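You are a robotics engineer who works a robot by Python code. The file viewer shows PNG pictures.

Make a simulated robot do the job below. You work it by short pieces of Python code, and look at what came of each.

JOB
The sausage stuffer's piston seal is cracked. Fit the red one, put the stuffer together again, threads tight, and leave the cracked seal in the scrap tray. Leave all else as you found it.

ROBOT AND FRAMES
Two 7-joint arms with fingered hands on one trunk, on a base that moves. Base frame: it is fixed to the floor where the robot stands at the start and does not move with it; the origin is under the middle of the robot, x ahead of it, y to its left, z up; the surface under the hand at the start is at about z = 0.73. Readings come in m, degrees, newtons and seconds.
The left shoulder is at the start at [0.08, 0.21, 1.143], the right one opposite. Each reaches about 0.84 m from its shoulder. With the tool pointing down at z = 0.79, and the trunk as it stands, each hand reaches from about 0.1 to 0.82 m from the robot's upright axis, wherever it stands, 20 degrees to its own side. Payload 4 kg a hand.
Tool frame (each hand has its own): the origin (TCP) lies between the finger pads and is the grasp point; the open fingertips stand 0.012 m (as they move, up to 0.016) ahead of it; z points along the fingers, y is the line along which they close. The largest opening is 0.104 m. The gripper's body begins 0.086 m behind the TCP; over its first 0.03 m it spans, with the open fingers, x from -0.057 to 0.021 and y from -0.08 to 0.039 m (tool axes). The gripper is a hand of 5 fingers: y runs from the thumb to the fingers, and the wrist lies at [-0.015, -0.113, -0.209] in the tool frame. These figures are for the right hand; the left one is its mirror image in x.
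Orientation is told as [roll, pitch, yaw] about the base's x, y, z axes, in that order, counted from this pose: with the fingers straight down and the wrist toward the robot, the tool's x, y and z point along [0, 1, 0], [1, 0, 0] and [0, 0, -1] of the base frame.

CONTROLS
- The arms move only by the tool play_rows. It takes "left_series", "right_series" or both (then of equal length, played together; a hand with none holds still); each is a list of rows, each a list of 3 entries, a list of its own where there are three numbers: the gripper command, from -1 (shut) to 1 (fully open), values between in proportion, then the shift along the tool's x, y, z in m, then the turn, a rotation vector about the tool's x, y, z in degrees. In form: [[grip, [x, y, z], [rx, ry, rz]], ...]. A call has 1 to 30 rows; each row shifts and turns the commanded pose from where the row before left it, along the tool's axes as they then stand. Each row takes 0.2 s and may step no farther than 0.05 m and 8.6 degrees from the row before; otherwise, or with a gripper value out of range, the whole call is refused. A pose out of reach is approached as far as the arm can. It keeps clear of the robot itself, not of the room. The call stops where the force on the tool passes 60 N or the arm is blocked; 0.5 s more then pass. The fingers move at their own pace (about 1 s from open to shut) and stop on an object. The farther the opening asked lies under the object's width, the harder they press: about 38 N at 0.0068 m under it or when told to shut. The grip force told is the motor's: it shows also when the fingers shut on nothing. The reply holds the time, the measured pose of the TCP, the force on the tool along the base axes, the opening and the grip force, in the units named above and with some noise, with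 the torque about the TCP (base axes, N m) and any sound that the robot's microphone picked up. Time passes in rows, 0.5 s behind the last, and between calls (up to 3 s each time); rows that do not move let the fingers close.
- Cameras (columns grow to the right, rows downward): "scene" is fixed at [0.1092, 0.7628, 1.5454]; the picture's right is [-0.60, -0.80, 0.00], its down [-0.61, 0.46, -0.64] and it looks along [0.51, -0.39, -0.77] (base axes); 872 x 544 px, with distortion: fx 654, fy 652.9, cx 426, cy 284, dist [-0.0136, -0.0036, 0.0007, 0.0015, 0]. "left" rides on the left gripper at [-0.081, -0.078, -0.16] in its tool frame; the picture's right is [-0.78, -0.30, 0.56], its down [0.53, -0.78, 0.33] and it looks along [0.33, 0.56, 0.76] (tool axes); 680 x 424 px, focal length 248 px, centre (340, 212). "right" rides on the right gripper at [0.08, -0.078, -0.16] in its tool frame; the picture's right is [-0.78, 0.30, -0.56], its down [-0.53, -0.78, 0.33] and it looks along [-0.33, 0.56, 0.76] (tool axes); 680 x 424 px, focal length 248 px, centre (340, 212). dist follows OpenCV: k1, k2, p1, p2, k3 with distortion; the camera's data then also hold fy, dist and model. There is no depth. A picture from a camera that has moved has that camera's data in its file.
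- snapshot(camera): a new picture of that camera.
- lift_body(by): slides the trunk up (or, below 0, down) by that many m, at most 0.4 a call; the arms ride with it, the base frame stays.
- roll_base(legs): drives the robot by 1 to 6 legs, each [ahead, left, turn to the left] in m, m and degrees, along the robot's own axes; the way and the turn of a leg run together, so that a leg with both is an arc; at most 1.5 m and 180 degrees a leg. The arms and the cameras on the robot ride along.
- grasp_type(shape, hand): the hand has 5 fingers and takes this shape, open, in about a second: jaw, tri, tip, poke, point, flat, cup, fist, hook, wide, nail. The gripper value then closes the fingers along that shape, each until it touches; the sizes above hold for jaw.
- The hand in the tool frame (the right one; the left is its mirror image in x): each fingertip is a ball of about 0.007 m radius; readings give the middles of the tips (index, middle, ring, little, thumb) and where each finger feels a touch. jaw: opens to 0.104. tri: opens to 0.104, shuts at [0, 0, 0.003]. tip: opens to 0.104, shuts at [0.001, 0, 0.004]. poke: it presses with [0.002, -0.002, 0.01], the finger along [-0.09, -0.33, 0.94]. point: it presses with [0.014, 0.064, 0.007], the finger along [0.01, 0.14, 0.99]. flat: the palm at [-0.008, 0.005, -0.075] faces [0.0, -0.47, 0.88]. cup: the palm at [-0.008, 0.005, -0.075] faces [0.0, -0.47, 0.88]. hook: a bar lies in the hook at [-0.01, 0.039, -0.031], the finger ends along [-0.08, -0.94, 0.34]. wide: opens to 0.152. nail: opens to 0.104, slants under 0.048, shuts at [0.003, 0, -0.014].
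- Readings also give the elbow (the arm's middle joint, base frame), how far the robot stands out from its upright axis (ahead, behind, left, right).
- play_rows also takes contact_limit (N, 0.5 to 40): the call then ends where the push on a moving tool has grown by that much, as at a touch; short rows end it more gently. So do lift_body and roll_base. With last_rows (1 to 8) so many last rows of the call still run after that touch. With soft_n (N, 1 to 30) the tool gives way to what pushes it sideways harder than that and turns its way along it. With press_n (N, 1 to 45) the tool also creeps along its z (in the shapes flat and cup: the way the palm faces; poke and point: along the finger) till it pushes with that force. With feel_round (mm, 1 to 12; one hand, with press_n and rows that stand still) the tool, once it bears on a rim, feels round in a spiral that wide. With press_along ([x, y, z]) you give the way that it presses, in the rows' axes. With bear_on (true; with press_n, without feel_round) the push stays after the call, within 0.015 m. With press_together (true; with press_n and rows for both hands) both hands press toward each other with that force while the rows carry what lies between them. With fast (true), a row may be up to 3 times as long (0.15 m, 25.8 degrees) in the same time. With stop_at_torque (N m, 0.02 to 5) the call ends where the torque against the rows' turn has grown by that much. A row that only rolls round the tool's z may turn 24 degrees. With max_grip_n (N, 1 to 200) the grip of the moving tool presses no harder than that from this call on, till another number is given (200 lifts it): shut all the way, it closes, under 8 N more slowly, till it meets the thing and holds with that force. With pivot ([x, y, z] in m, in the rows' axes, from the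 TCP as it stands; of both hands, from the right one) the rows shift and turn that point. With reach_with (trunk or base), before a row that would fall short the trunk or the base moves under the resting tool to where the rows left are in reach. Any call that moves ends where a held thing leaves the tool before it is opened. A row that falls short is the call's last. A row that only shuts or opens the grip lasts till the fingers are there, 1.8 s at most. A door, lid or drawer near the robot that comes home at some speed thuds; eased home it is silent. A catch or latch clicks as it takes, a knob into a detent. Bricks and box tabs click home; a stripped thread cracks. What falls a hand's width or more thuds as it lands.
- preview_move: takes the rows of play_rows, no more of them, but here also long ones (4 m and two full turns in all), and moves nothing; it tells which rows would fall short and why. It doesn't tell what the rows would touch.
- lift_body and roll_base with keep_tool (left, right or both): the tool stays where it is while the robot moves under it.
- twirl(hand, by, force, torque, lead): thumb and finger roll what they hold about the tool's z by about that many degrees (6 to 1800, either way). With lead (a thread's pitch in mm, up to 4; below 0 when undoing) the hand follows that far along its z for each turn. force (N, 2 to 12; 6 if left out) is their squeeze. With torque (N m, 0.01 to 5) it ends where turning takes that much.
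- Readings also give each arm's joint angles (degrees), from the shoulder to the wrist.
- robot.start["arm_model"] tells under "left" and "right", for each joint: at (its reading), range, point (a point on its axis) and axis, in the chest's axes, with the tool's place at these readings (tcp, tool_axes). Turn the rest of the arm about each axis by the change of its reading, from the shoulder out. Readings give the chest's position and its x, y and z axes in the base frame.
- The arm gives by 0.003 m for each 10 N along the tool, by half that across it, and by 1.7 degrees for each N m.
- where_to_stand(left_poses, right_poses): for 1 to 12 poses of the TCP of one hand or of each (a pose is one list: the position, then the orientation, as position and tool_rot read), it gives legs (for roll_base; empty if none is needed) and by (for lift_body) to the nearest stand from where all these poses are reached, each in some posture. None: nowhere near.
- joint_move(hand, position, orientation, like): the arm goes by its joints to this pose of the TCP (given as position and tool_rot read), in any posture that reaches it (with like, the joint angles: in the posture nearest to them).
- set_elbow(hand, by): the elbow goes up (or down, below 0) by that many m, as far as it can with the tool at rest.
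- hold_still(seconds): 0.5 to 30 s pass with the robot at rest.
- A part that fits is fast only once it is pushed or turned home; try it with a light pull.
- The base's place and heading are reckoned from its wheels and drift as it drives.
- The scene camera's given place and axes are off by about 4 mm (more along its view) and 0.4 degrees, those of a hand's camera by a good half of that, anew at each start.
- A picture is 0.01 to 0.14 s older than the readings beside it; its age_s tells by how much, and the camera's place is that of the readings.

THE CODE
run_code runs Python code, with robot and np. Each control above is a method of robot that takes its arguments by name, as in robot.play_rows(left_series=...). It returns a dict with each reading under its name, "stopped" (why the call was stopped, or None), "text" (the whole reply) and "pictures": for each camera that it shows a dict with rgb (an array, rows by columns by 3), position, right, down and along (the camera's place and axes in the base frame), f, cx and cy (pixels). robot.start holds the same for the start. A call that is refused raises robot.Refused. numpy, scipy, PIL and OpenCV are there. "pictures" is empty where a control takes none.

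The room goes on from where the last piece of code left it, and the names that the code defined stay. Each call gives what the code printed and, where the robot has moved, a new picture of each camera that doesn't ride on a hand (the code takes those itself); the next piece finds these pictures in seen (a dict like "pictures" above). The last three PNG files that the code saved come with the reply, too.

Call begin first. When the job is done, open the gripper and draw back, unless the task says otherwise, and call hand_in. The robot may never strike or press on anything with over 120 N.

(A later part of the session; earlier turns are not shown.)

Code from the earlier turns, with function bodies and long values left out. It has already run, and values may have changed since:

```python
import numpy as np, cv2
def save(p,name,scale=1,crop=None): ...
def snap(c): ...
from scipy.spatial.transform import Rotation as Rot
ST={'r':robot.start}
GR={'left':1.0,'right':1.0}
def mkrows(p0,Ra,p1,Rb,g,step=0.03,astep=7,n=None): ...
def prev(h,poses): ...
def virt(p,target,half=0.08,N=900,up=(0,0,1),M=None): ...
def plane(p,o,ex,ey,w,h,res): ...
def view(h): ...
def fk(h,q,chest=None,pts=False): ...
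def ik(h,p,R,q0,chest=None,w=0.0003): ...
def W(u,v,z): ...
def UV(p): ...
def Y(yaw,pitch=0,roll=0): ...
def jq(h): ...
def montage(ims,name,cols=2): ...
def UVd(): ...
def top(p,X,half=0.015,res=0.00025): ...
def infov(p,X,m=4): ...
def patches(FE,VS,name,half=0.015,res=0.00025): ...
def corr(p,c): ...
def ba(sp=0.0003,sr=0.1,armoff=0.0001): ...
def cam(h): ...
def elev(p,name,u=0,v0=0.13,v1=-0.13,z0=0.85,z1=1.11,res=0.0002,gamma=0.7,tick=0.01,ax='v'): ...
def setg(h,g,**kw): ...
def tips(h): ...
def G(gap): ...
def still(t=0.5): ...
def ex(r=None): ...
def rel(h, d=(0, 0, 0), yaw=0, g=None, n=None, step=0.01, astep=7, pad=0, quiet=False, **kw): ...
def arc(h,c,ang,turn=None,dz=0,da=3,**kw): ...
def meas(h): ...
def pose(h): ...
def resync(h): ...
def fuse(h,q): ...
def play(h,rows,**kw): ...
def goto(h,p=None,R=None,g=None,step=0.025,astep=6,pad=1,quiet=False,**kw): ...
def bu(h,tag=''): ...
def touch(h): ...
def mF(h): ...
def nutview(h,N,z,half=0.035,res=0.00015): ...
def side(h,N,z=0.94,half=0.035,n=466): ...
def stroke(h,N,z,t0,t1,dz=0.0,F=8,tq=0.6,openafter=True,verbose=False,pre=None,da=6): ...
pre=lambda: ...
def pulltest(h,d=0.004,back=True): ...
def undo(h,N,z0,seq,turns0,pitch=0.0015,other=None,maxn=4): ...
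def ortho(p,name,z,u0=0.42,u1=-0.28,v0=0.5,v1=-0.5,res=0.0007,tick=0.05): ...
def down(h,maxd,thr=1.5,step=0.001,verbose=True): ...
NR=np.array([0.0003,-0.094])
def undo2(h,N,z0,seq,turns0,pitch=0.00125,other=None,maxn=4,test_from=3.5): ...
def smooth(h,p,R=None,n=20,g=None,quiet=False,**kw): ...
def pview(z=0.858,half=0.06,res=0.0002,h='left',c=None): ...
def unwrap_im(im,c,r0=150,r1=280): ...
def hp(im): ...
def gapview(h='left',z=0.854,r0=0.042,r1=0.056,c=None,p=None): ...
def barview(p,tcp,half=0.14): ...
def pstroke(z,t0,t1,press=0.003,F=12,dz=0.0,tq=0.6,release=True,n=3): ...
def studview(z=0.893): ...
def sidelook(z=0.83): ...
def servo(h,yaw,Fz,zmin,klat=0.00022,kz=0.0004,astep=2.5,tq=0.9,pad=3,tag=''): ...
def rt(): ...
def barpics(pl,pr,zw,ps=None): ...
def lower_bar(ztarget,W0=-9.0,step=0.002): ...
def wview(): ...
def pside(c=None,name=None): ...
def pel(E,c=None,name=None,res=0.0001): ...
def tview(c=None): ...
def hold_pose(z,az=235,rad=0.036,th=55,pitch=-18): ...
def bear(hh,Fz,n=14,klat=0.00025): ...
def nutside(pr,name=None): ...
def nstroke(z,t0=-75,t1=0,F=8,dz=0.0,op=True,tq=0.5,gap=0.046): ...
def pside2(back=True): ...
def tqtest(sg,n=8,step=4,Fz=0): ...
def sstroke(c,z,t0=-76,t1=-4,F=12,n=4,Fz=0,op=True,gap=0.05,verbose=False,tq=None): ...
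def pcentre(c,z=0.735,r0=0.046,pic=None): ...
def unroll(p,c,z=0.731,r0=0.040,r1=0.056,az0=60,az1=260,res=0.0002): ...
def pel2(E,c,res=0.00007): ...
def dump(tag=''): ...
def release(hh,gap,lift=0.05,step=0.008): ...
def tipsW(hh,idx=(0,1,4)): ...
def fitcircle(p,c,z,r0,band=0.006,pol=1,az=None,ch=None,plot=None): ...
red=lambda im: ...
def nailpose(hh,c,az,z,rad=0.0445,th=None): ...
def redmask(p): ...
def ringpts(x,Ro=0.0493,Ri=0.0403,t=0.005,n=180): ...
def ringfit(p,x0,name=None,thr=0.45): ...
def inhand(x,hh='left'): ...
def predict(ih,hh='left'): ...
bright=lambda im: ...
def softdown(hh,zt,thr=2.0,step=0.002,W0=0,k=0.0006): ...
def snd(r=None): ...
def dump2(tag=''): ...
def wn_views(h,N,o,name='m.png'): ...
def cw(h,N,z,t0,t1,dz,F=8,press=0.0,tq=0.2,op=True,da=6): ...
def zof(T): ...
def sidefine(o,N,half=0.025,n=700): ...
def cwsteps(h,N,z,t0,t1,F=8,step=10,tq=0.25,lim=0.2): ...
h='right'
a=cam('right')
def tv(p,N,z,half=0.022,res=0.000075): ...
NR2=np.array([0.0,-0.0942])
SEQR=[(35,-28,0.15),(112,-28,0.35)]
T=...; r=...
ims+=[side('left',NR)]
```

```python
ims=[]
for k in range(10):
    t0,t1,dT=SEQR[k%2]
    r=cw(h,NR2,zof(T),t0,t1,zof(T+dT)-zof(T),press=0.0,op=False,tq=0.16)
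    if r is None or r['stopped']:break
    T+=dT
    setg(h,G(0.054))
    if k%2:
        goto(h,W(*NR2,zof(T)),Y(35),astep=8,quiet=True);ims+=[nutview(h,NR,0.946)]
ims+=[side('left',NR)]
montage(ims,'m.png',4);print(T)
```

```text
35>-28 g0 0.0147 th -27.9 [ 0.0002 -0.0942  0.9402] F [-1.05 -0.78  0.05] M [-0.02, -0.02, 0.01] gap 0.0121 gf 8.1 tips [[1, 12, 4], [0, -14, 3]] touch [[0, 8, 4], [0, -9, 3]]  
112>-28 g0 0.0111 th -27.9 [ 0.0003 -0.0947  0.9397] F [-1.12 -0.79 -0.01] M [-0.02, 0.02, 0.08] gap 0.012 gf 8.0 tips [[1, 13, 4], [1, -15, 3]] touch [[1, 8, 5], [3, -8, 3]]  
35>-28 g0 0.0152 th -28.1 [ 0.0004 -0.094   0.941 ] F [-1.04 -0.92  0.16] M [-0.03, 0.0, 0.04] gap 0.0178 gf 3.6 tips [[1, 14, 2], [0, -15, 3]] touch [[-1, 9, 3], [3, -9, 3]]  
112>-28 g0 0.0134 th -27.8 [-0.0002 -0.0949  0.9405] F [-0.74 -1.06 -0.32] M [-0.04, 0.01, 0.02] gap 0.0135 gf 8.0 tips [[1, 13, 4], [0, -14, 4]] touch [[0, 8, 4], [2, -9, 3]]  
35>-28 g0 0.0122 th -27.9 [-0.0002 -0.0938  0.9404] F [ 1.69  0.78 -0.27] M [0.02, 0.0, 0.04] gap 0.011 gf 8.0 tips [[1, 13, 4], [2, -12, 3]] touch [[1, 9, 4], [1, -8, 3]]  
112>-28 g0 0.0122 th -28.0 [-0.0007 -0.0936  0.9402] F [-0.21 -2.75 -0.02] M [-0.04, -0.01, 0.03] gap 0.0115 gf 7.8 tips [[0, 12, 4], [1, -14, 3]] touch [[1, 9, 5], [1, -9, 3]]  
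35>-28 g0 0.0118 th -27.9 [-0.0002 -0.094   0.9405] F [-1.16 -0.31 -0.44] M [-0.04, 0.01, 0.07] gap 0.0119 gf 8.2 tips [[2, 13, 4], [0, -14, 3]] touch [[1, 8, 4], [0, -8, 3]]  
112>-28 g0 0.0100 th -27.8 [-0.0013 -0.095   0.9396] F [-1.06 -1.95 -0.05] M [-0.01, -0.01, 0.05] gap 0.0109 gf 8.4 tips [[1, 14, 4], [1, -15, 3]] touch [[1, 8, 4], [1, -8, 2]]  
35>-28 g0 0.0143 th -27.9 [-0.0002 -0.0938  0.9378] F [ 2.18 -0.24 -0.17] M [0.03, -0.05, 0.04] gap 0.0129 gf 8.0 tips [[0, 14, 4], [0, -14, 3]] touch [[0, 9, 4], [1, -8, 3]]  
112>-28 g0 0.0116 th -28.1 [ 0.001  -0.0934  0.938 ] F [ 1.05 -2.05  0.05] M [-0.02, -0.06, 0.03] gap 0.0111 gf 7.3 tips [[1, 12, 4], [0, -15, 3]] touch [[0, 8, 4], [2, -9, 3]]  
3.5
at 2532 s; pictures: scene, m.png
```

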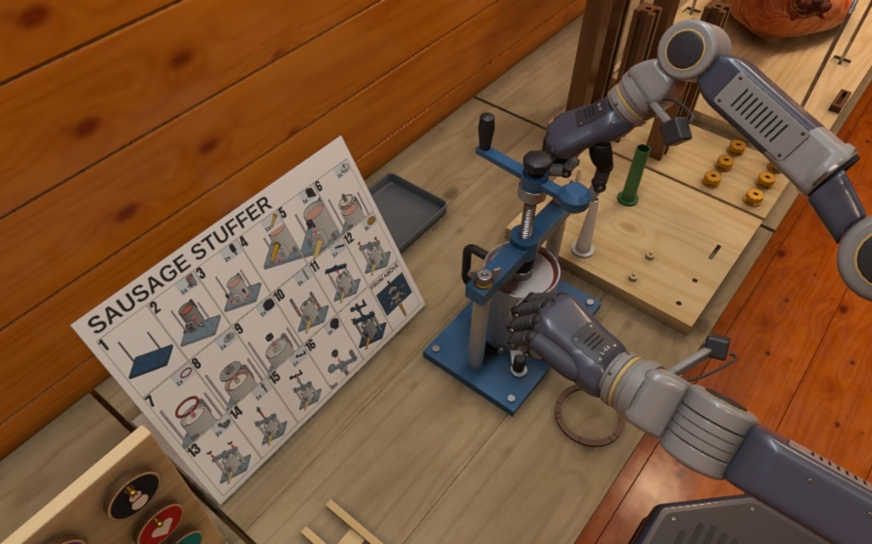

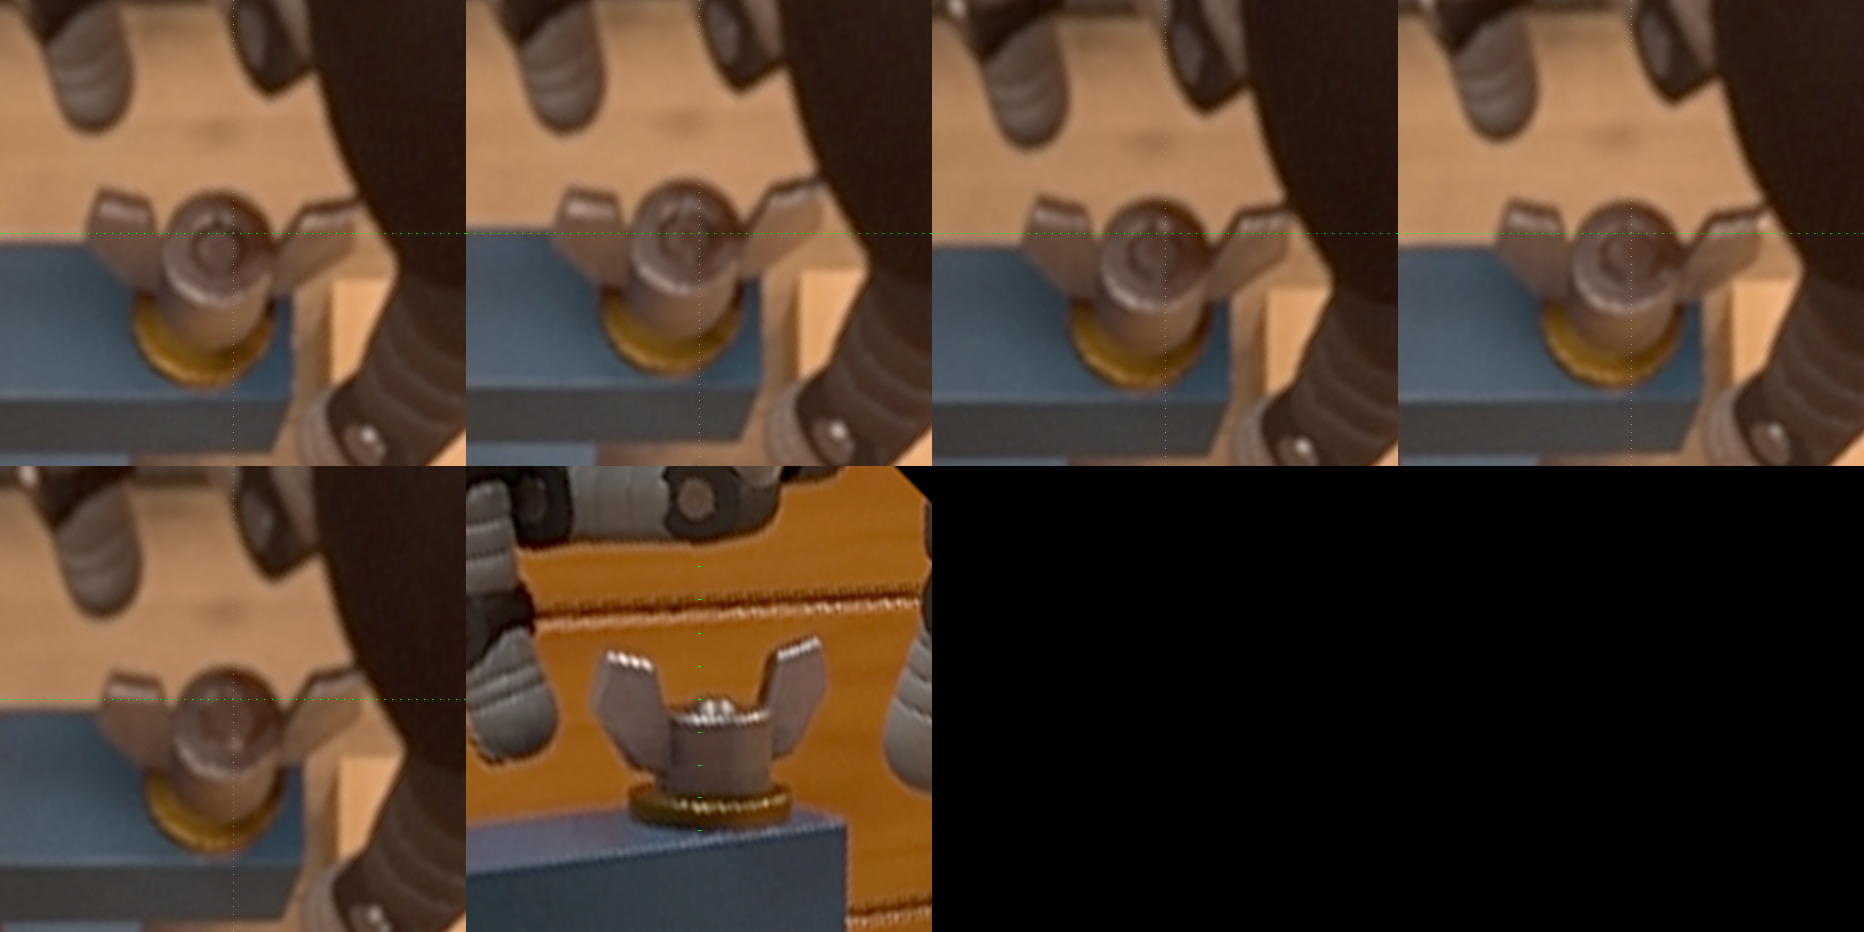

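```python
r=cw(h,NR2,0.939,35,-28,0,op=True,tq=0.16)
goto(h,W(*NR2,0.939),Y(35),astep=8,quiet=True);ims=[nutview(h,NR,0.946)]
t=cwsteps(h,NR2,0.939,112,-28,F=9,step=14,tq=0.2,lim=0.2)
setg(h,G(0.054));still(0.5)
goto(h,W(*NR2,0.9395),Y(35),astep=8,quiet=True);ims+=[nutview(h,NR,0.946),side('left',NR)]
montage(ims,'m.png',4);print(t)
```

```text
35>-28 g0 0.0118 th -27.9 [ 0.0003 -0.0961  0.9384] F [ 1.95 -1.03 -0.35] M [-0.01, -0.05, 0.04] gap 0.0109 gf 7.9 tips [[0, 13, 4], [1, -14, 3]] touch [[1, 9, 6], [1, -8, 3]]  
grip th 111.8 [ 0.0018 -0.0942  0.9393] F [0.33 0.74 0.1 ] M [0.05, 0.05, -0.05] gap 0.0118 gf 9.1 tips [[1, 12, 4], [0, -15, 3]] touch [[1, 7, 4], [0, -9, 3]]  
 th 98.1 [-0.0001 -0.0945  0.9396] F [-1.4   0.9   0.05] M [0.0, 0.04, 0.05] gap 0.0118 gf 8.7 tips [[1, 12, 4], [-2, -14, 2]] touch [[0, 8, 4], [0, -9, 1]]  
 th 83.9 [ 0.0005 -0.0943  0.9397] F [ 0.5   1.74 -0.32] M [0.0, -0.02, 0.0] gap 0.0106 gf 9.2 tips [[1, 12, 4], [-1, -16, 3]] touch [[0, 7, 4], [0, -9, 3]]  
 th 70.2 [ 0.0004 -0.0942  0.9396] F [ 1.12 -0.61 -0.02] M [0.0, 0.02, 0.02] gap 0.0096 gf 9.2 tips [[1, 12, 4], [-1, -16, 3]] touch [[0, 6, 4], [0, -9, 3]]  
 th 56.1 [ 0.0002 -0.0933  0.9384] F [ 1.77 -0.    0.24] M [0.02, 0.0, 0.05] gap 0.0096 gf 8.7 tips [[1, 12, 5], [0, -15, 3]] touch [[0, 7, 4], [0, -10, 2]]  
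 th 42.1 [ 0.0001 -0.0934  0.9384] F [ 3.3  -0.24 -0.27] M [0.04, 0.02, 0.02] gap 0.0096 gf 9.2 tips [[1, 12, 5], [0, -14, 4]] touch [[1, 9, 5], [0, -9, 3]]  
 th 28.1 [ 0.0001 -0.0935  0.9388] F [ 1.9  -1.48 -0.12] M [0.0, -0.02, 0.06] gap 0.0095 gf 8.7 tips [[1, 12, 5], [0, -14, 4]] touch [[0, 8, 4], [0, -9, 3]]  
 th 14.0 [ 0.0001 -0.0936  0.9388] F [ 1.53 -1.83 -1.43] M [0.0, -0.05, 0.07] gap 0.0095 gf 9.0 tips [[1, 12, 5], [0, -14, 4]] touch [[1, 8, 5], [0, -10, 2]]  
 th -0.0 [ 0.0001 -0.0936  0.9387] F [ 1.41 -2.26 -1.21] M [0.0, 0.0, 0.02] gap 0.0099 gf 9.3 tips [[1, 12, 5], [0, -14, 4]] touch [[0, 7, 5], [1, -9, 3]]  
 th -13.9 [ 0.0002 -0.0938  0.9387] F [ 1.79 -1.61 -0.32] M [0.01, -0.02, 0.05] gap 0.01 gf 9.3 tips [[1, 12, 5], [1, -14, 3]] touch [[0, 8, 6], [1, -9, 3]]  
 th -27.9 [ 0.0003 -0.0932  0.9389] F [ 1.49 -2.44 -0.71] M [-0.01, -0.06, 0.09] gap 0.0092 gf 9.1 tips [[1, 12, 5], [-1, -13, 3]] touch [[1, 8, 4], [0, -10, 3]]  
False
at 2564 s; pictures: scene, m.png
```

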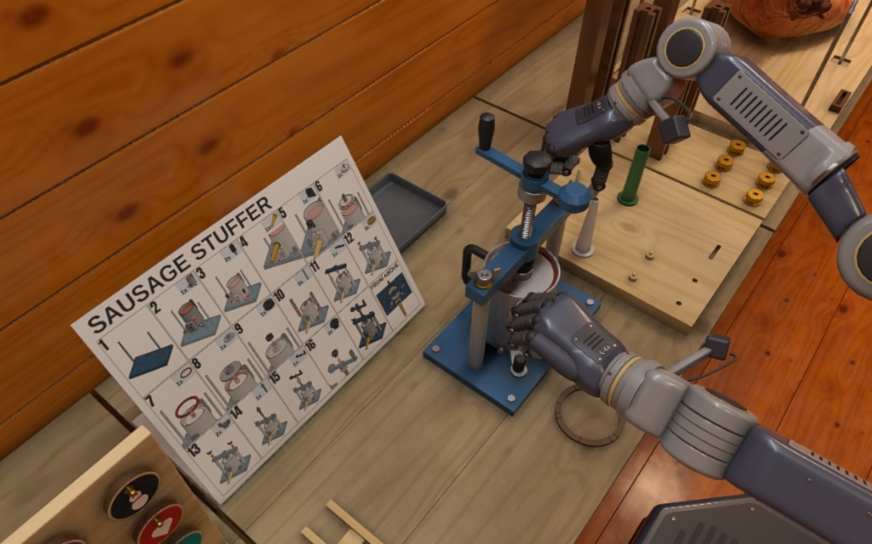

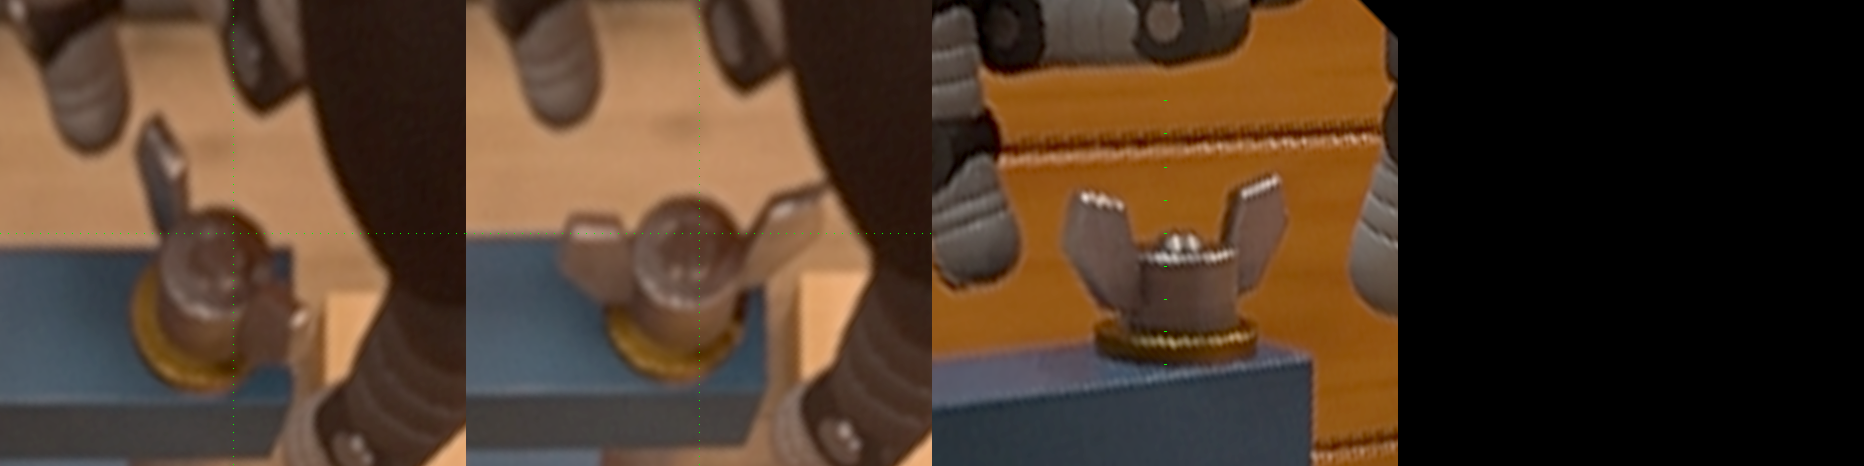

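```python
t=cwsteps(h,NR2,0.9395,35,-28,F=12,step=9,tq=0.2,lim=0.2)
setg(h,G(0.054));still(0.5)
goto(h,W(*NR2,0.9395),Y(35),astep=8,quiet=True);ims=[nutview(h,NR,0.946),side('left',NR)]
montage(ims,'m.png',4);print(t)
```

```text
grip th 34.8 [ 0.0012 -0.0936  0.9391] F [0.57 0.11 0.06] M [0.03, -0.05, -0.03] gap 0.013 gf 12.4 tips [[0, 12, 4], [0, -15, 3]] touch [[1, 8, 4], [-1, -9, 2]]  
 th 25.8 [-0.001  -0.0926  0.94  ] F [ 2.01  1.59 -0.33] M [0.0, -0.01, 0.04] gap 0.0123 gf 11.6 tips [[0, 12, 4], [-1, -14, 2]] touch [[0, 8, 4], [-1, -9, 4]]  
 th 17.1 [-0.0012 -0.0921  0.94  ] F [1.96 2.   0.47] M [0.04, 0.0, 0.09] gap 0.0121 gf 11.9 tips [[0, 12, 4], [-3, -14, 2]] touch [[0, 8, 4], [-1, -9, 2]]  
 th 8.0 [ 0.0002 -0.0947  0.9391] F [2.01 1.44 0.1 ] M [-0.01, -0.02, 0.09] gap 0.0121 gf 12.2 tips [[2, 12, 4], [-2, -14, 3]] touch [[2, 9, 4], [1, -9, 2]]  
 th -0.8 [ 0.0002 -0.0944  0.939 ] F [ 1.   -1.09 -0.08] M [0.01, -0.04, 0.06] gap 0.0122 gf 11.7 tips [[2, 12, 4], [-1, -14, 2]] touch [[2, 8, 5], [0, -9, 2]]  
 th -9.8 [ 0.0005 -0.0917  0.9404] F [ 1.39  0.71 -0.13] M [-0.01, -0.02, 0.05] gap 0.0103 gf 11.5 tips [[1, 10, 5], [6, -10, 2]] touch [[0, 7, 4], [4, -6, 3]]  
 th -19.1 [ 0.0018 -0.0912  0.9411] F [ 4.99  4.58 -0.44] M [0.02, -0.02, 0.04] gap 0.0109 gf 11.5 tips [[1, 10, 5], [6, -8, 2]] touch [[-1, 7, 3], [2, -6, 3]]  
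 th -28.0 [ 0.0018 -0.0914  0.9415] F [4.77 5.01 0.37] M [0.05, -0.04, 0.02] gap 0.0102 gf 12.3 tips [[4, 10, 5], [5, -10, 1]] touch [[1, 6, 4], [3, -7, 3]]  
False
at 2579 s; pictures: scene, m.png
```

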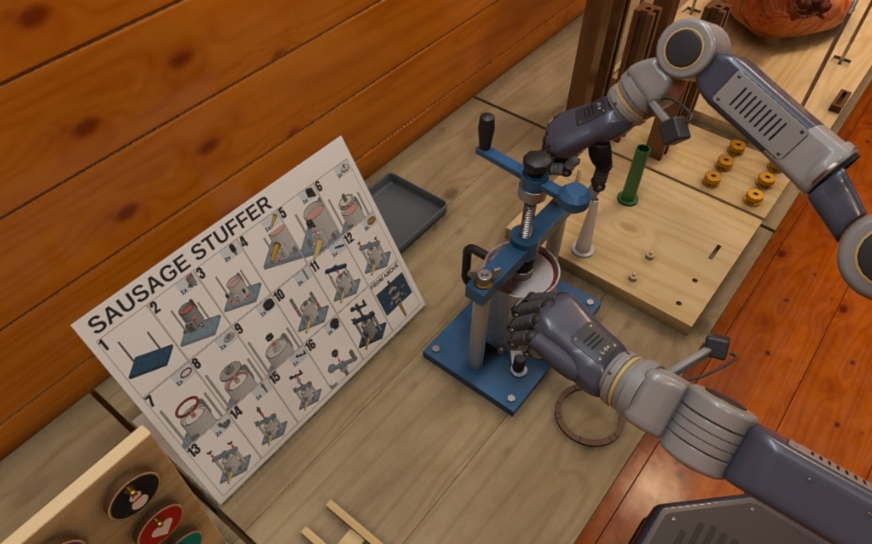

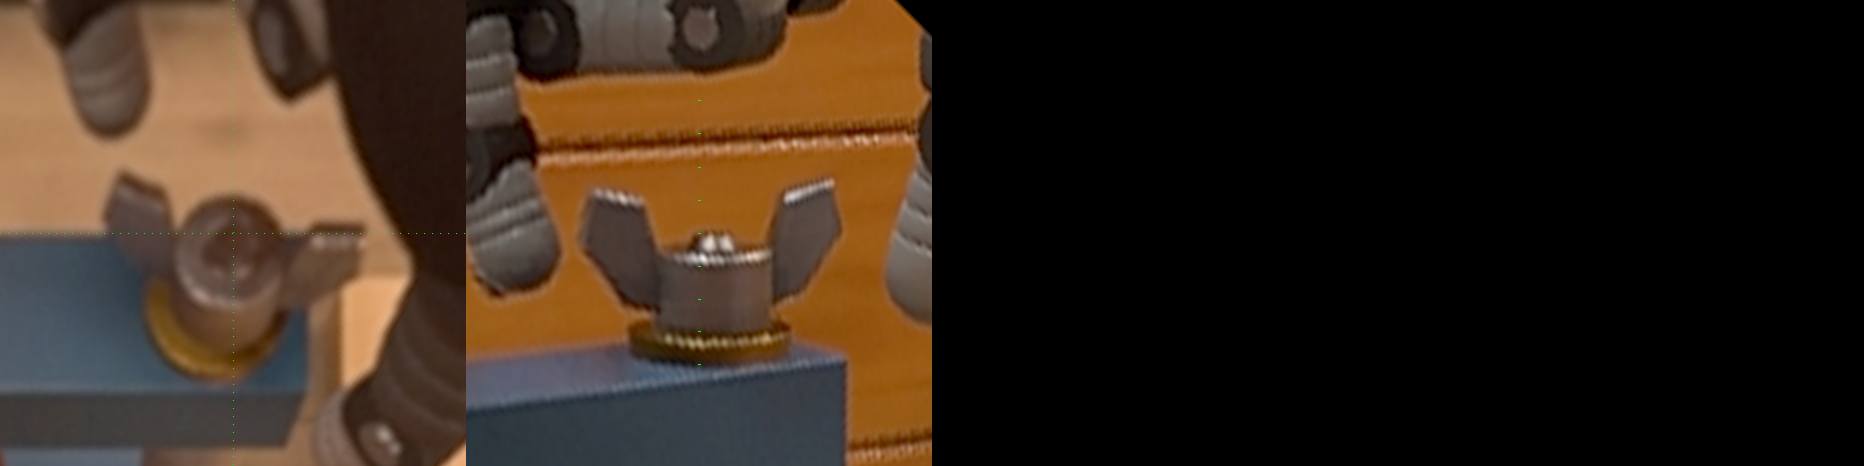

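```python
t=cwsteps(h,NR2,0.9398,115,67,F=9,step=6,tq=0.2,lim=0.215)
M=[]
for i in range(3): still(0.5);M.append(ST['r']['right_moment'][2])
print(M)
setg(h,G(0.054));still(0.5)
goto(h,W(*NR2,0.9405),Y(100),astep=8,quiet=True);ims=[nutview(h,NR,0.946),side('left',NR)]
montage(ims,'m.png',4);print(t)
```

```text
grip th 114.7 [ 0.0003 -0.0964  0.9391] F [0.08 0.12 0.26] M [0.04, 0.02, 0.02] gap 0.0136 gf 6.6 tips [[0, 14, 4], [0, -14, 3]] touch [[0, 10, 4], [2, -10, 4]]  
 th 108.7 [ 0.0007 -0.096   0.9394] F [-0.9   0.76  0.27] M [0.0, 0.0, 0.0] gap 0.0123 gf 4.6 tips [[1, 13, 4], [-1, -14, 3]] touch [[1, 9, 4], [2, -9, 3]]  
 th 102.9 [ 0.0006 -0.096   0.9394] F [ 0.01  0.47 -0.24] M [0.02, -0.01, 0.12] gap 0.0124 gf 9.1 tips [[0, 13, 4], [-2, -14, 3]] touch [[-1, 10, 4], [3, -10, 3]]  
 th 97.1 [ 0.0008 -0.096   0.9394] F [-0.19  0.23  0.08] M [0.03, -0.01, 0.15] gap 0.0123 gf 9.3 tips [[1, 13, 5], [-2, -12, 3]] touch [[0, 10, 4], [2, -10, 3]]  
 th 91.2 [ 0.0007 -0.096   0.9391] F [2.17 0.16 0.05] M [0.03, 0.01, 0.15] gap 0.0134 gf 8.3 tips [[1, 13, 5], [-2, -12, 3]] touch [[1, 10, 4], [2, -11, 4]]  
 th 85.1 [ 0.0008 -0.0959  0.9383] F [ 0.37 -0.54  0.18] M [0.02, -0.04, 0.16] gap 0.0133 gf 8.6 tips [[1, 13, 5], [-2, -12, 3]] touch [[-1, 9, 4], [2, -11, 4]]  
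 th 79.0 [ 0.0009 -0.0959  0.9385] F [-0.49 -0.28 -0.44] M [0.01, 0.02, 0.16] gap 0.0133 gf 8.8 tips [[1, 13, 5], [-2, -12, 3]] touch [[0, 11, 3], [2, -11, 3]]  
 th 73.2 [ 0.0005 -0.0959  0.9383] F [0.11 0.01 0.2 ] M [0.02, 0.0, 0.17] gap 0.0133 gf 8.6 tips [[1, 13, 5], [-3, -13, 3]] touch [[-1, 11, 5], [2, -11, 2]]  
 th 67.2 [ 0.0004 -0.0957  0.9383] F [-0.39 -0.99 -0.07] M [0.02, 0.01, 0.24] gap 0.0133 gf 9.2 tips [[2, 13, 4], [-3, -13, 2]] touch [[-2, 11, 4], [1, -11, 2]]  
[0.21, 0.2, 0.23]
True
at 2597 s; pictures: scene, m.png
```

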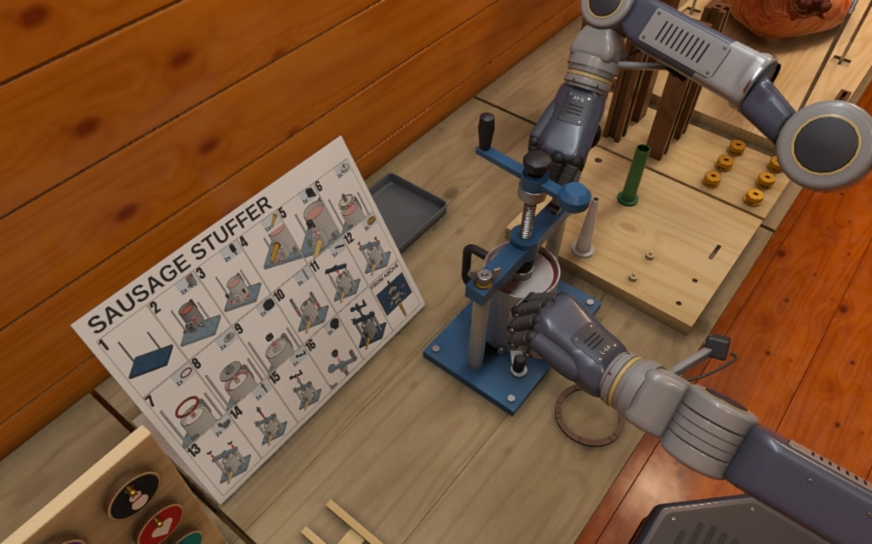

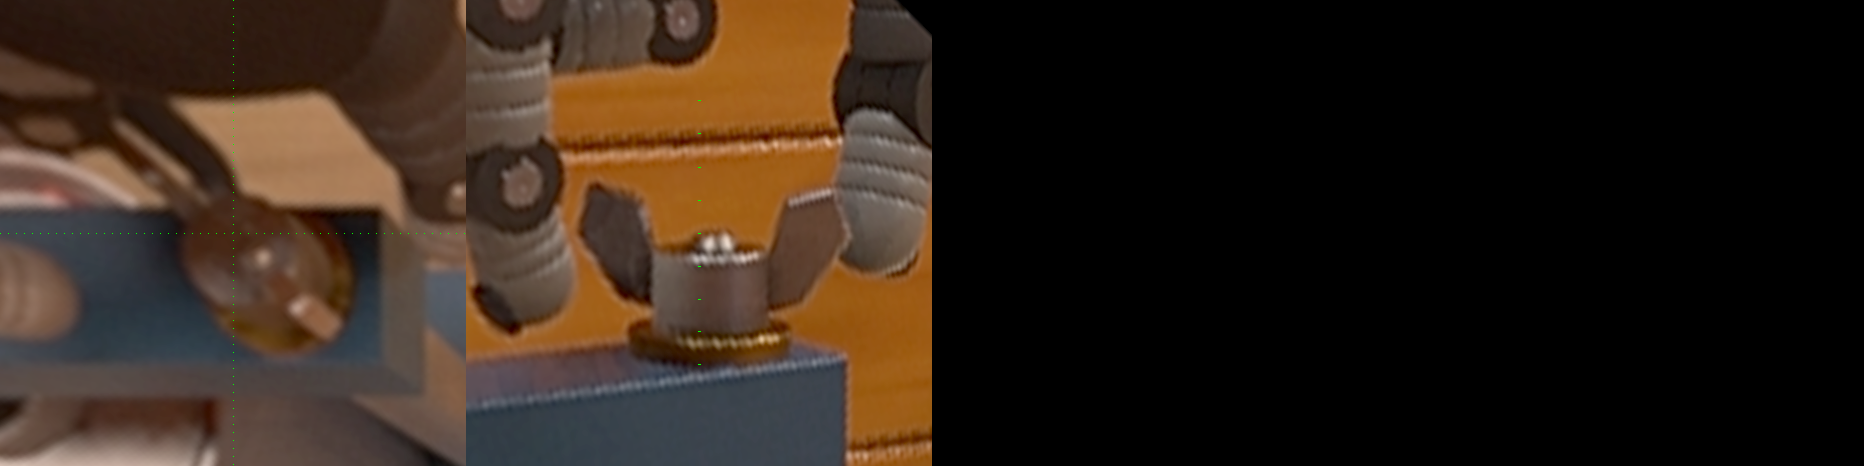

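```python
goto(h,W(*NR2,0.975),Y(100),quiet=True)
goto(h,W(0.0,-0.15,1.0),Y(70),quiet=True,astep=8)
goto(h,W(0.03,-0.12,1.12),Y(60),quiet=True)
goto('left',W(-0.12,0.16,0.99),Y(-8,-40),quiet=True)
goto(h,W(0.078,0.0,1.115),Y(60),g=G(0.045),quiet=True)
a=cam('right');pl=cam('left');s=snap('scene')
montage([tv(a,(0.078,0),1.082,0.03,0.0001),tv(s,(0.078,0),1.082,0.03,0.0001),virt(pl,W(0.078,0,1.075),0.03,600)['rgb']],'m.png',3);jq(h)
elev(pl,'e.png',z0=0.85,z1=1.10,res=0.0002)
```

```text
q [-30.3, 77.5, 42.0, 45.6, -13.1, -90.8, -54.2] elbow [-0.242  -0.0922  1.2023]
at 2605 s; pictures: scene, m.png, e.png
```

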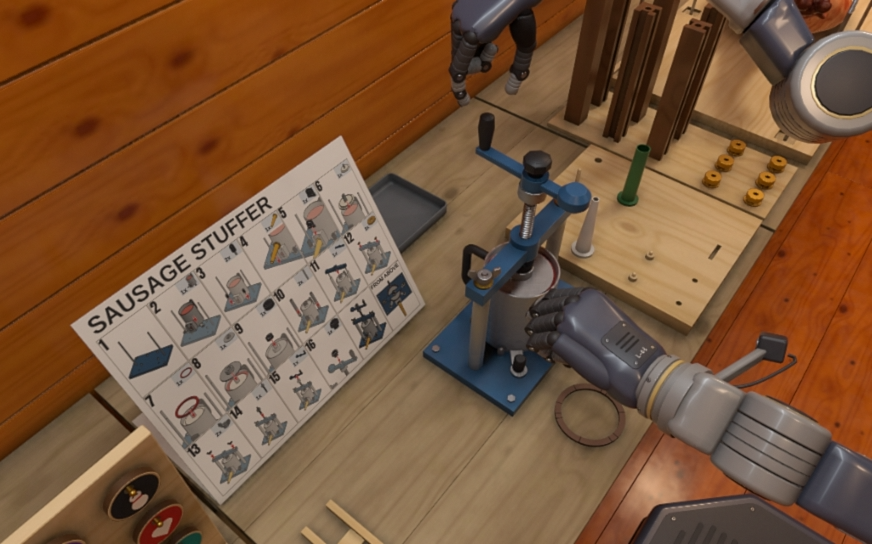

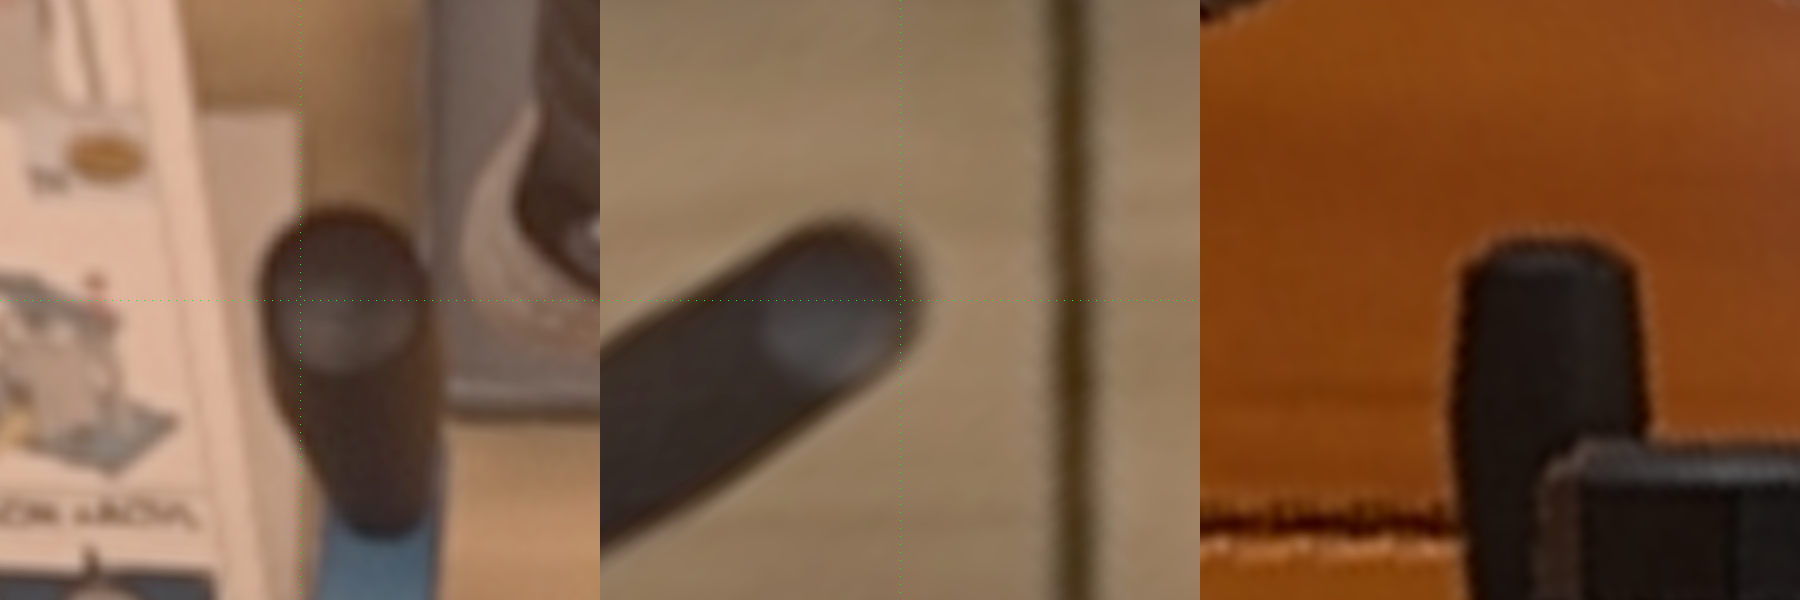

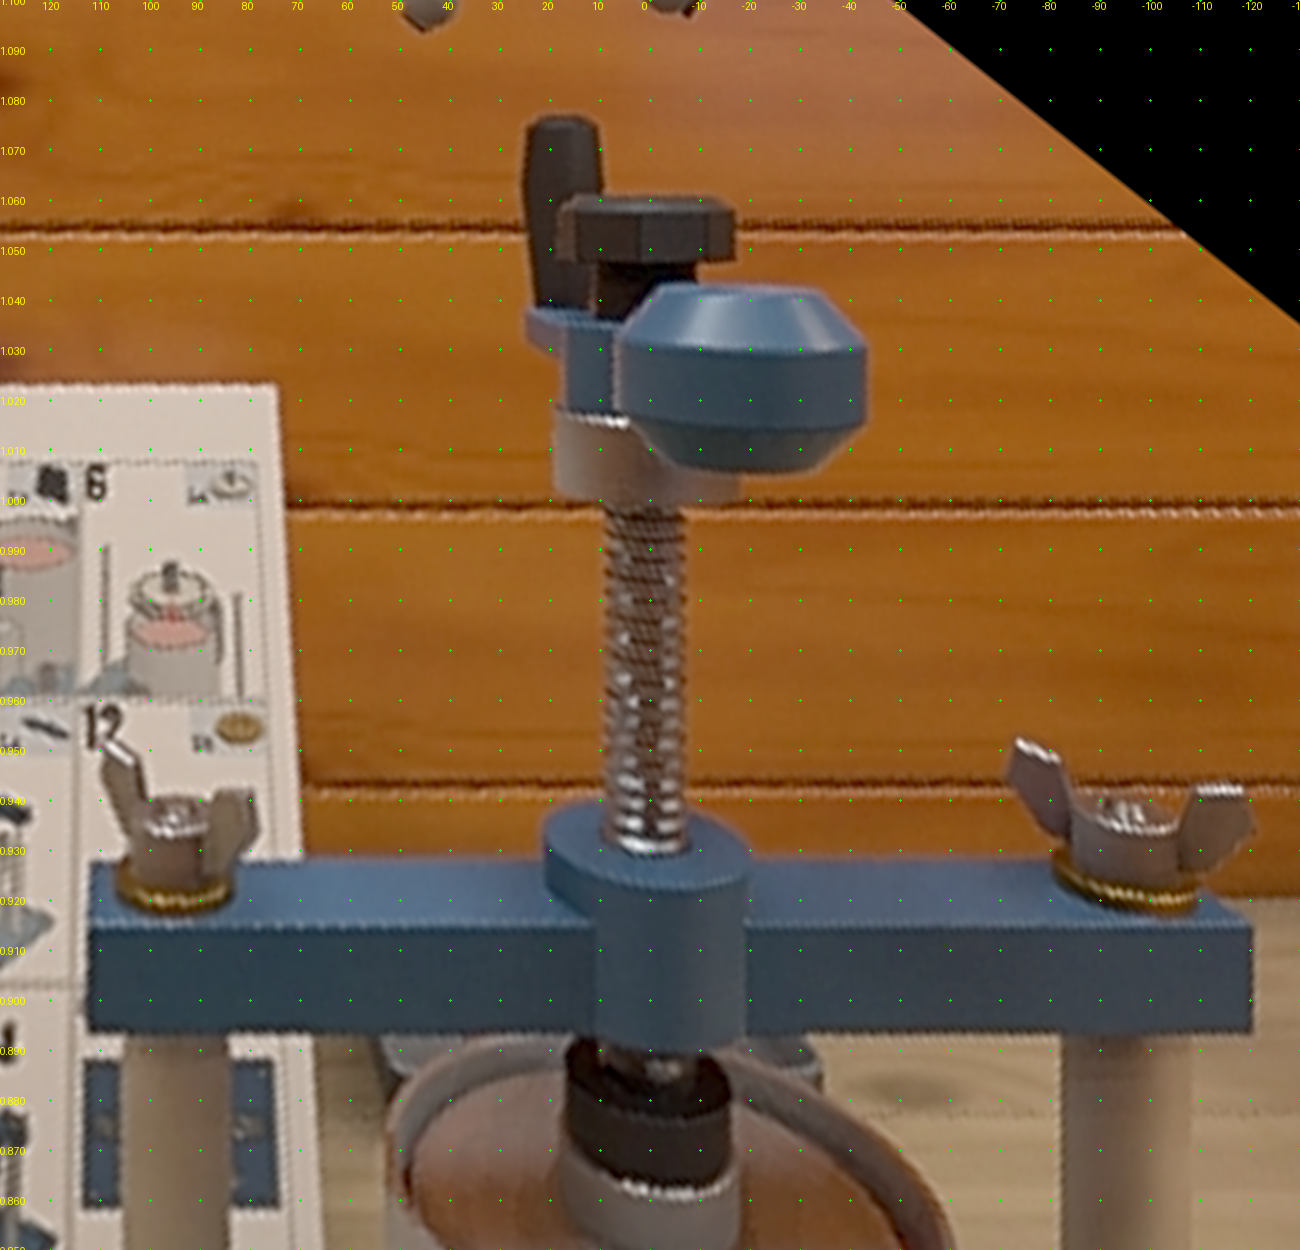

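```python
HC=np.array([0.0785,-0.0045])
goto(h,W(*HC,1.10),Y(66),quiet=True)
goto(h,W(*HC,1.069),Y(66),quiet=True,contact_limit=3)
setg(h,-1,max_grip_n=10);still(0.6);dump2()
def crank(ang,turn=None):
    p0,Ra=pose(h);n=int(np.ceil(abs(ang)/3));turn=ang if turn is None else turn
    rows=[];pc,Rc=p0,Ra;c=W(0.0005,0,0)
    for i in range(1,n+1):
        p=c+Rot.from_euler('z',ang*i/n,degrees=True).apply(p0-c)+[0,0,ang/360*0.003*i/n];R=Rot.from_euler('z',turn*i/n,degrees=True).as_matrix()@Ra
        rows+=mkrows(pc,Rc,p,R,GR[h],n=1);pc,Rc=p,R
    r=play(h,rows+[[GR[h],[0,0,0],[0,0,0]]]*3,contact_limit=8)
    q=UV(meas(h)[0]);F=mF(h) if h+'_mean force' in r else np.zeros(3)
    tq=(q[0]-0.0005)*F[1]-q[1]*F[0]+r[h+'_moment'][2];rad=np.hypot(q[0]-0.0005,q[1])
    print('az %.1f r %.4f'%(np.degrees(np.arctan2(q[1],q[0]-0.0005)),rad),'F',F,'Mz',r[h+'_moment'][2],'torque %.3f'%tq,'gap',r[h+'_finger_gap'],snd(),r['stopped'] or '')
    return r,tq
for a_ in (-15,-15,-15,-10,-8,-8,-6,-5,-5):
    r,tq=crank(a_)
    if r['stopped'] or tq>0.45:break
pl=cam('left');a=cam('right')
montage([tv(a,(0,-0.04),1.036,0.07,0.00022),elev(pl,None,z0=0.85,z1=1.10,res=0.0004)],'m.png',2)
```

```text
th 66.0 [ 0.0784 -0.0054  1.0678] F [ 0.4   0.38 -0.24] M [0.03, -0.02, -0.02] gap 0.0189 gf 10.1 tips [[0, 15, 4], [-1, -15, 2]] touch [[0, 12, 5], [1, -11, 3]]  
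az -18.6 r 0.0773 F [ 1.49 -0.09  0.12] Mz 0.01 torque 0.040 gap 0.0174  
az -32.4 r 0.0779 F [0.56 0.14 0.05] Mz 0.0 torque 0.033 gap 0.0169  
az -49.5 r 0.0780 F [0.79 0.71 0.09] Mz 0.01 torque 0.093 gap 0.0183  
az -58.6 r 0.0776 F [0.8  1.68 0.56] Mz 0.03 torque 0.151 gap 0.018  
az -66.0 r 0.0772 F [0.69 0.61 0.17] Mz 0.0 torque 0.068 gap 0.0177  
az -75.2 r 0.0783 F [0.91 0.69 0.18] Mz -0.02 torque 0.063 gap 0.0195  
az -80.5 r 0.0774 F [0.69 0.79 0.12] Mz 0.04 torque 0.103 gap 0.019  
az -85.6 r 0.0788 F [0.85 1.25 1.19] Mz -0.02 torque 0.054 gap 0.0191  
az -91.1 r 0.0775 F [0.91 1.59 0.35] Mz 0.04 torque 0.108 gap 0.0193
at 2626 s; pictures: scene, m.png
```

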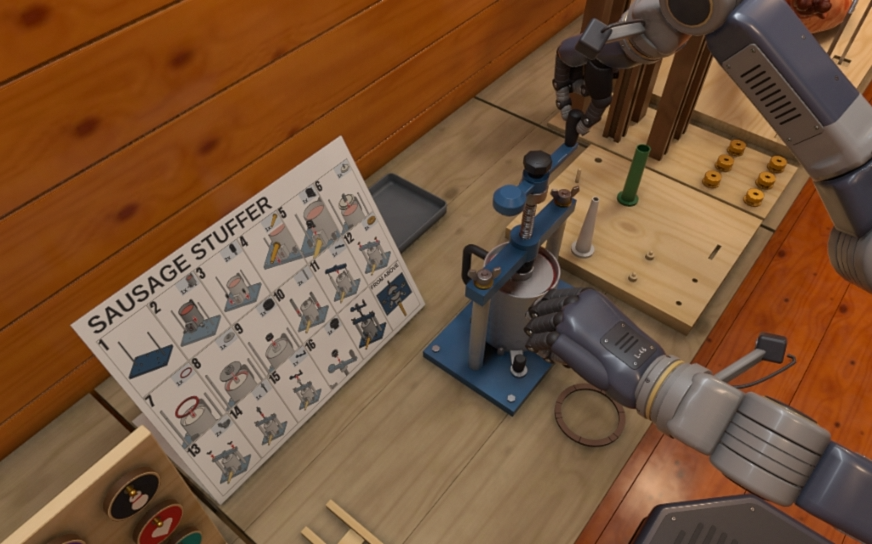

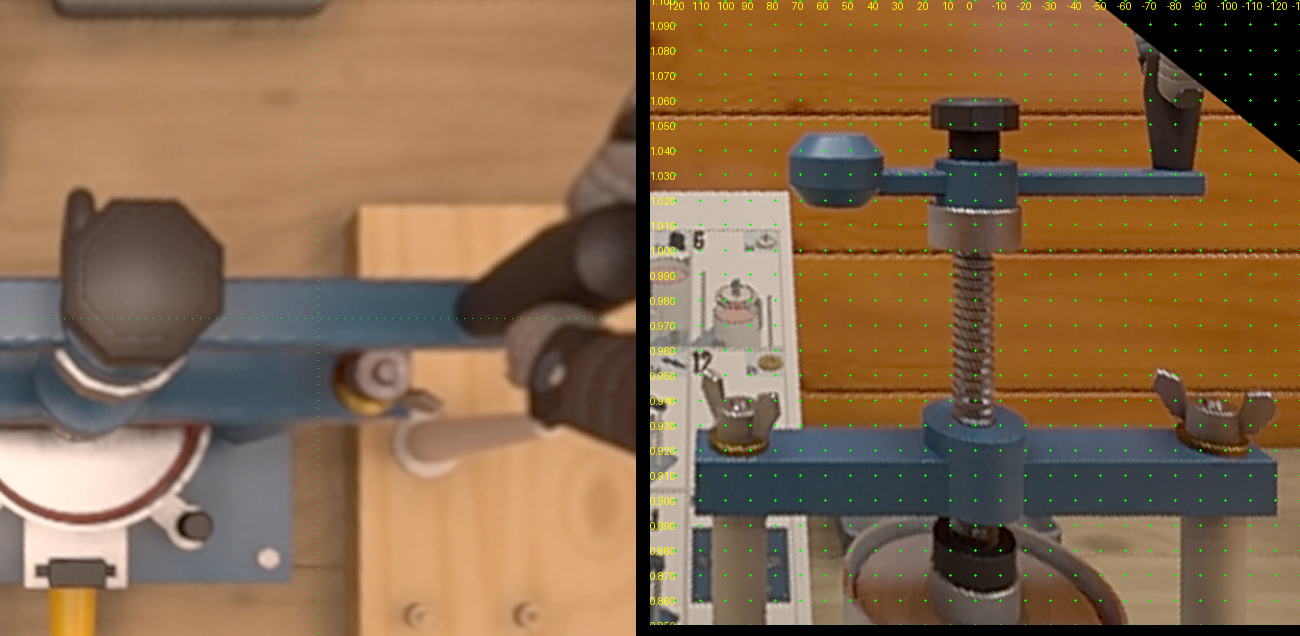

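```python
for a_ in (-5,-5,-5,-5):
    r,tq=crank(a_,turn=-2.5)
    if r['stopped'] or tq>0.3:break
F=[]
for i in range(3): still(1.0);F.append(mF(h))
print(np.mean(F,0))
pl=cam('left');a=cam('right')
montage([tv(a,(0,-0.04),1.036,0.07,0.00022),elev(pl,None,z0=0.85,z1=1.10,res=0.0004)],'m.png',2)
```

```text
az -94.9 r 0.0792 F [1.23 1.09 1.29] Mz 0.01 torque 0.100 gap 0.0194  
az -101.0 r 0.0791 F [1.38 0.79 1.61] Mz 0.03 torque 0.125 gap 0.0198  
az -105.5 r 0.0791 F [ 1.81 -0.19  1.97] Mz -0.06 torque 0.082 gap 0.018  
az -109.7 r 0.0784 F [1.83 0.06 1.7 ] Mz -0.06 torque 0.073 gap 0.0187  
[ 1.79   -0.2367  1.5833]
at 2634 s; pictures: scene, m.png
```

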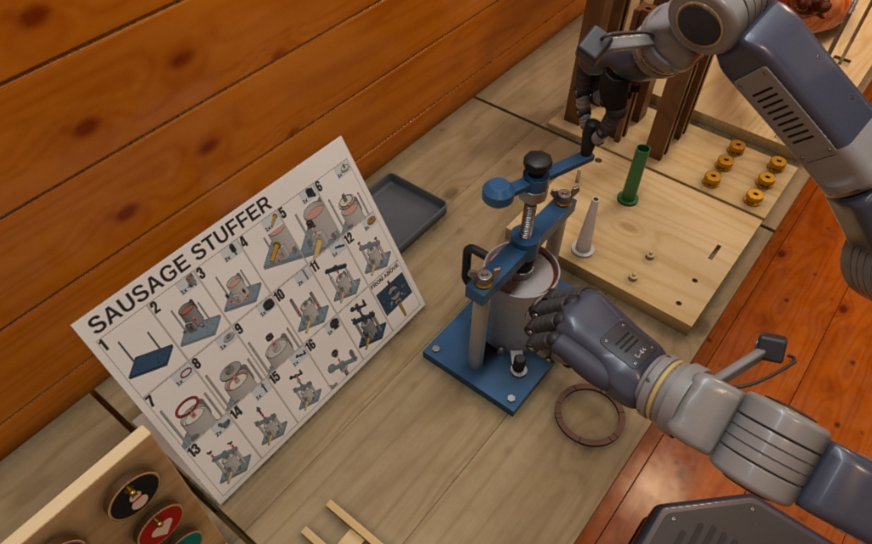

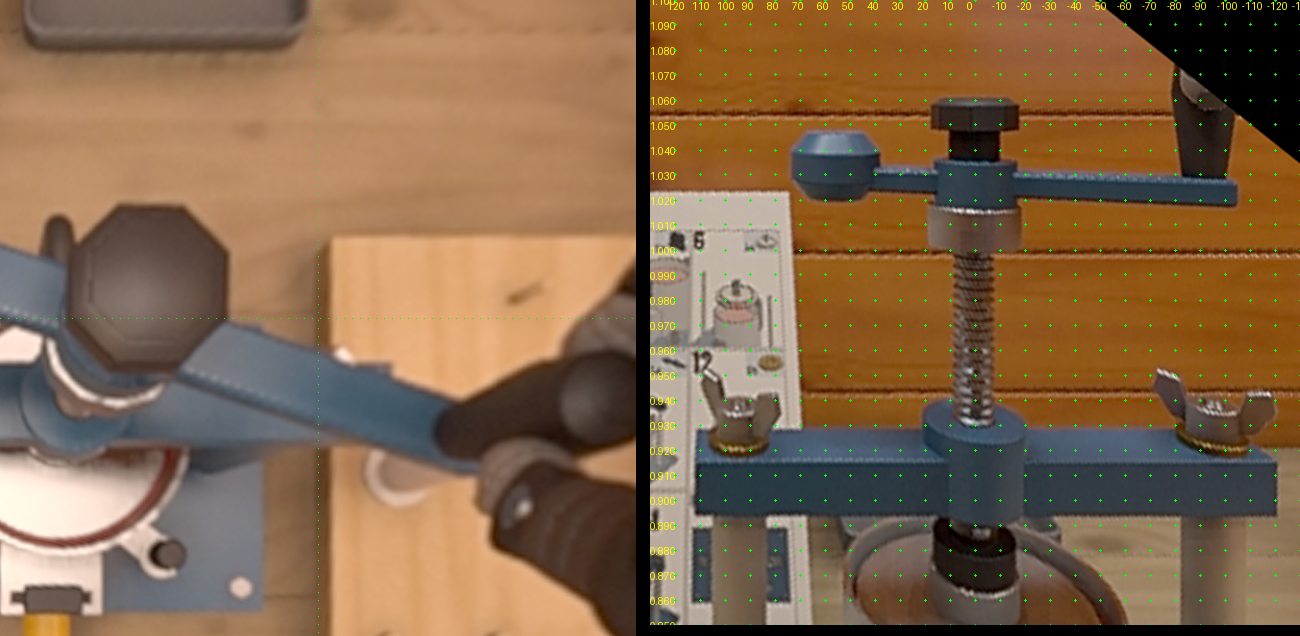

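```python
plA=pl;aA=a
setg(h,G(0.045));still(0.5);release(h,0.045,0.045)
goto(h,W(0.03,-0.06,1.13),Y(10),quiet=True,astep=8)
a=cam('right')
goto('left',W(-0.04,0.12,1.0),Y(-10,-48),quiet=True,contact_limit=5)
pl=cam('left')
im1=tv(a,(0,0),1.061,0.05,0.00012)
im2=elev(pl,None,v0=0.05,v1=-0.05,z0=0.97,z1=1.07,res=0.00012)
montage([im1,im2],'m.png',2);save(pl,'l.png',2)
```

```text
at 2644 s; pictures: scene, m.png, l.png
```

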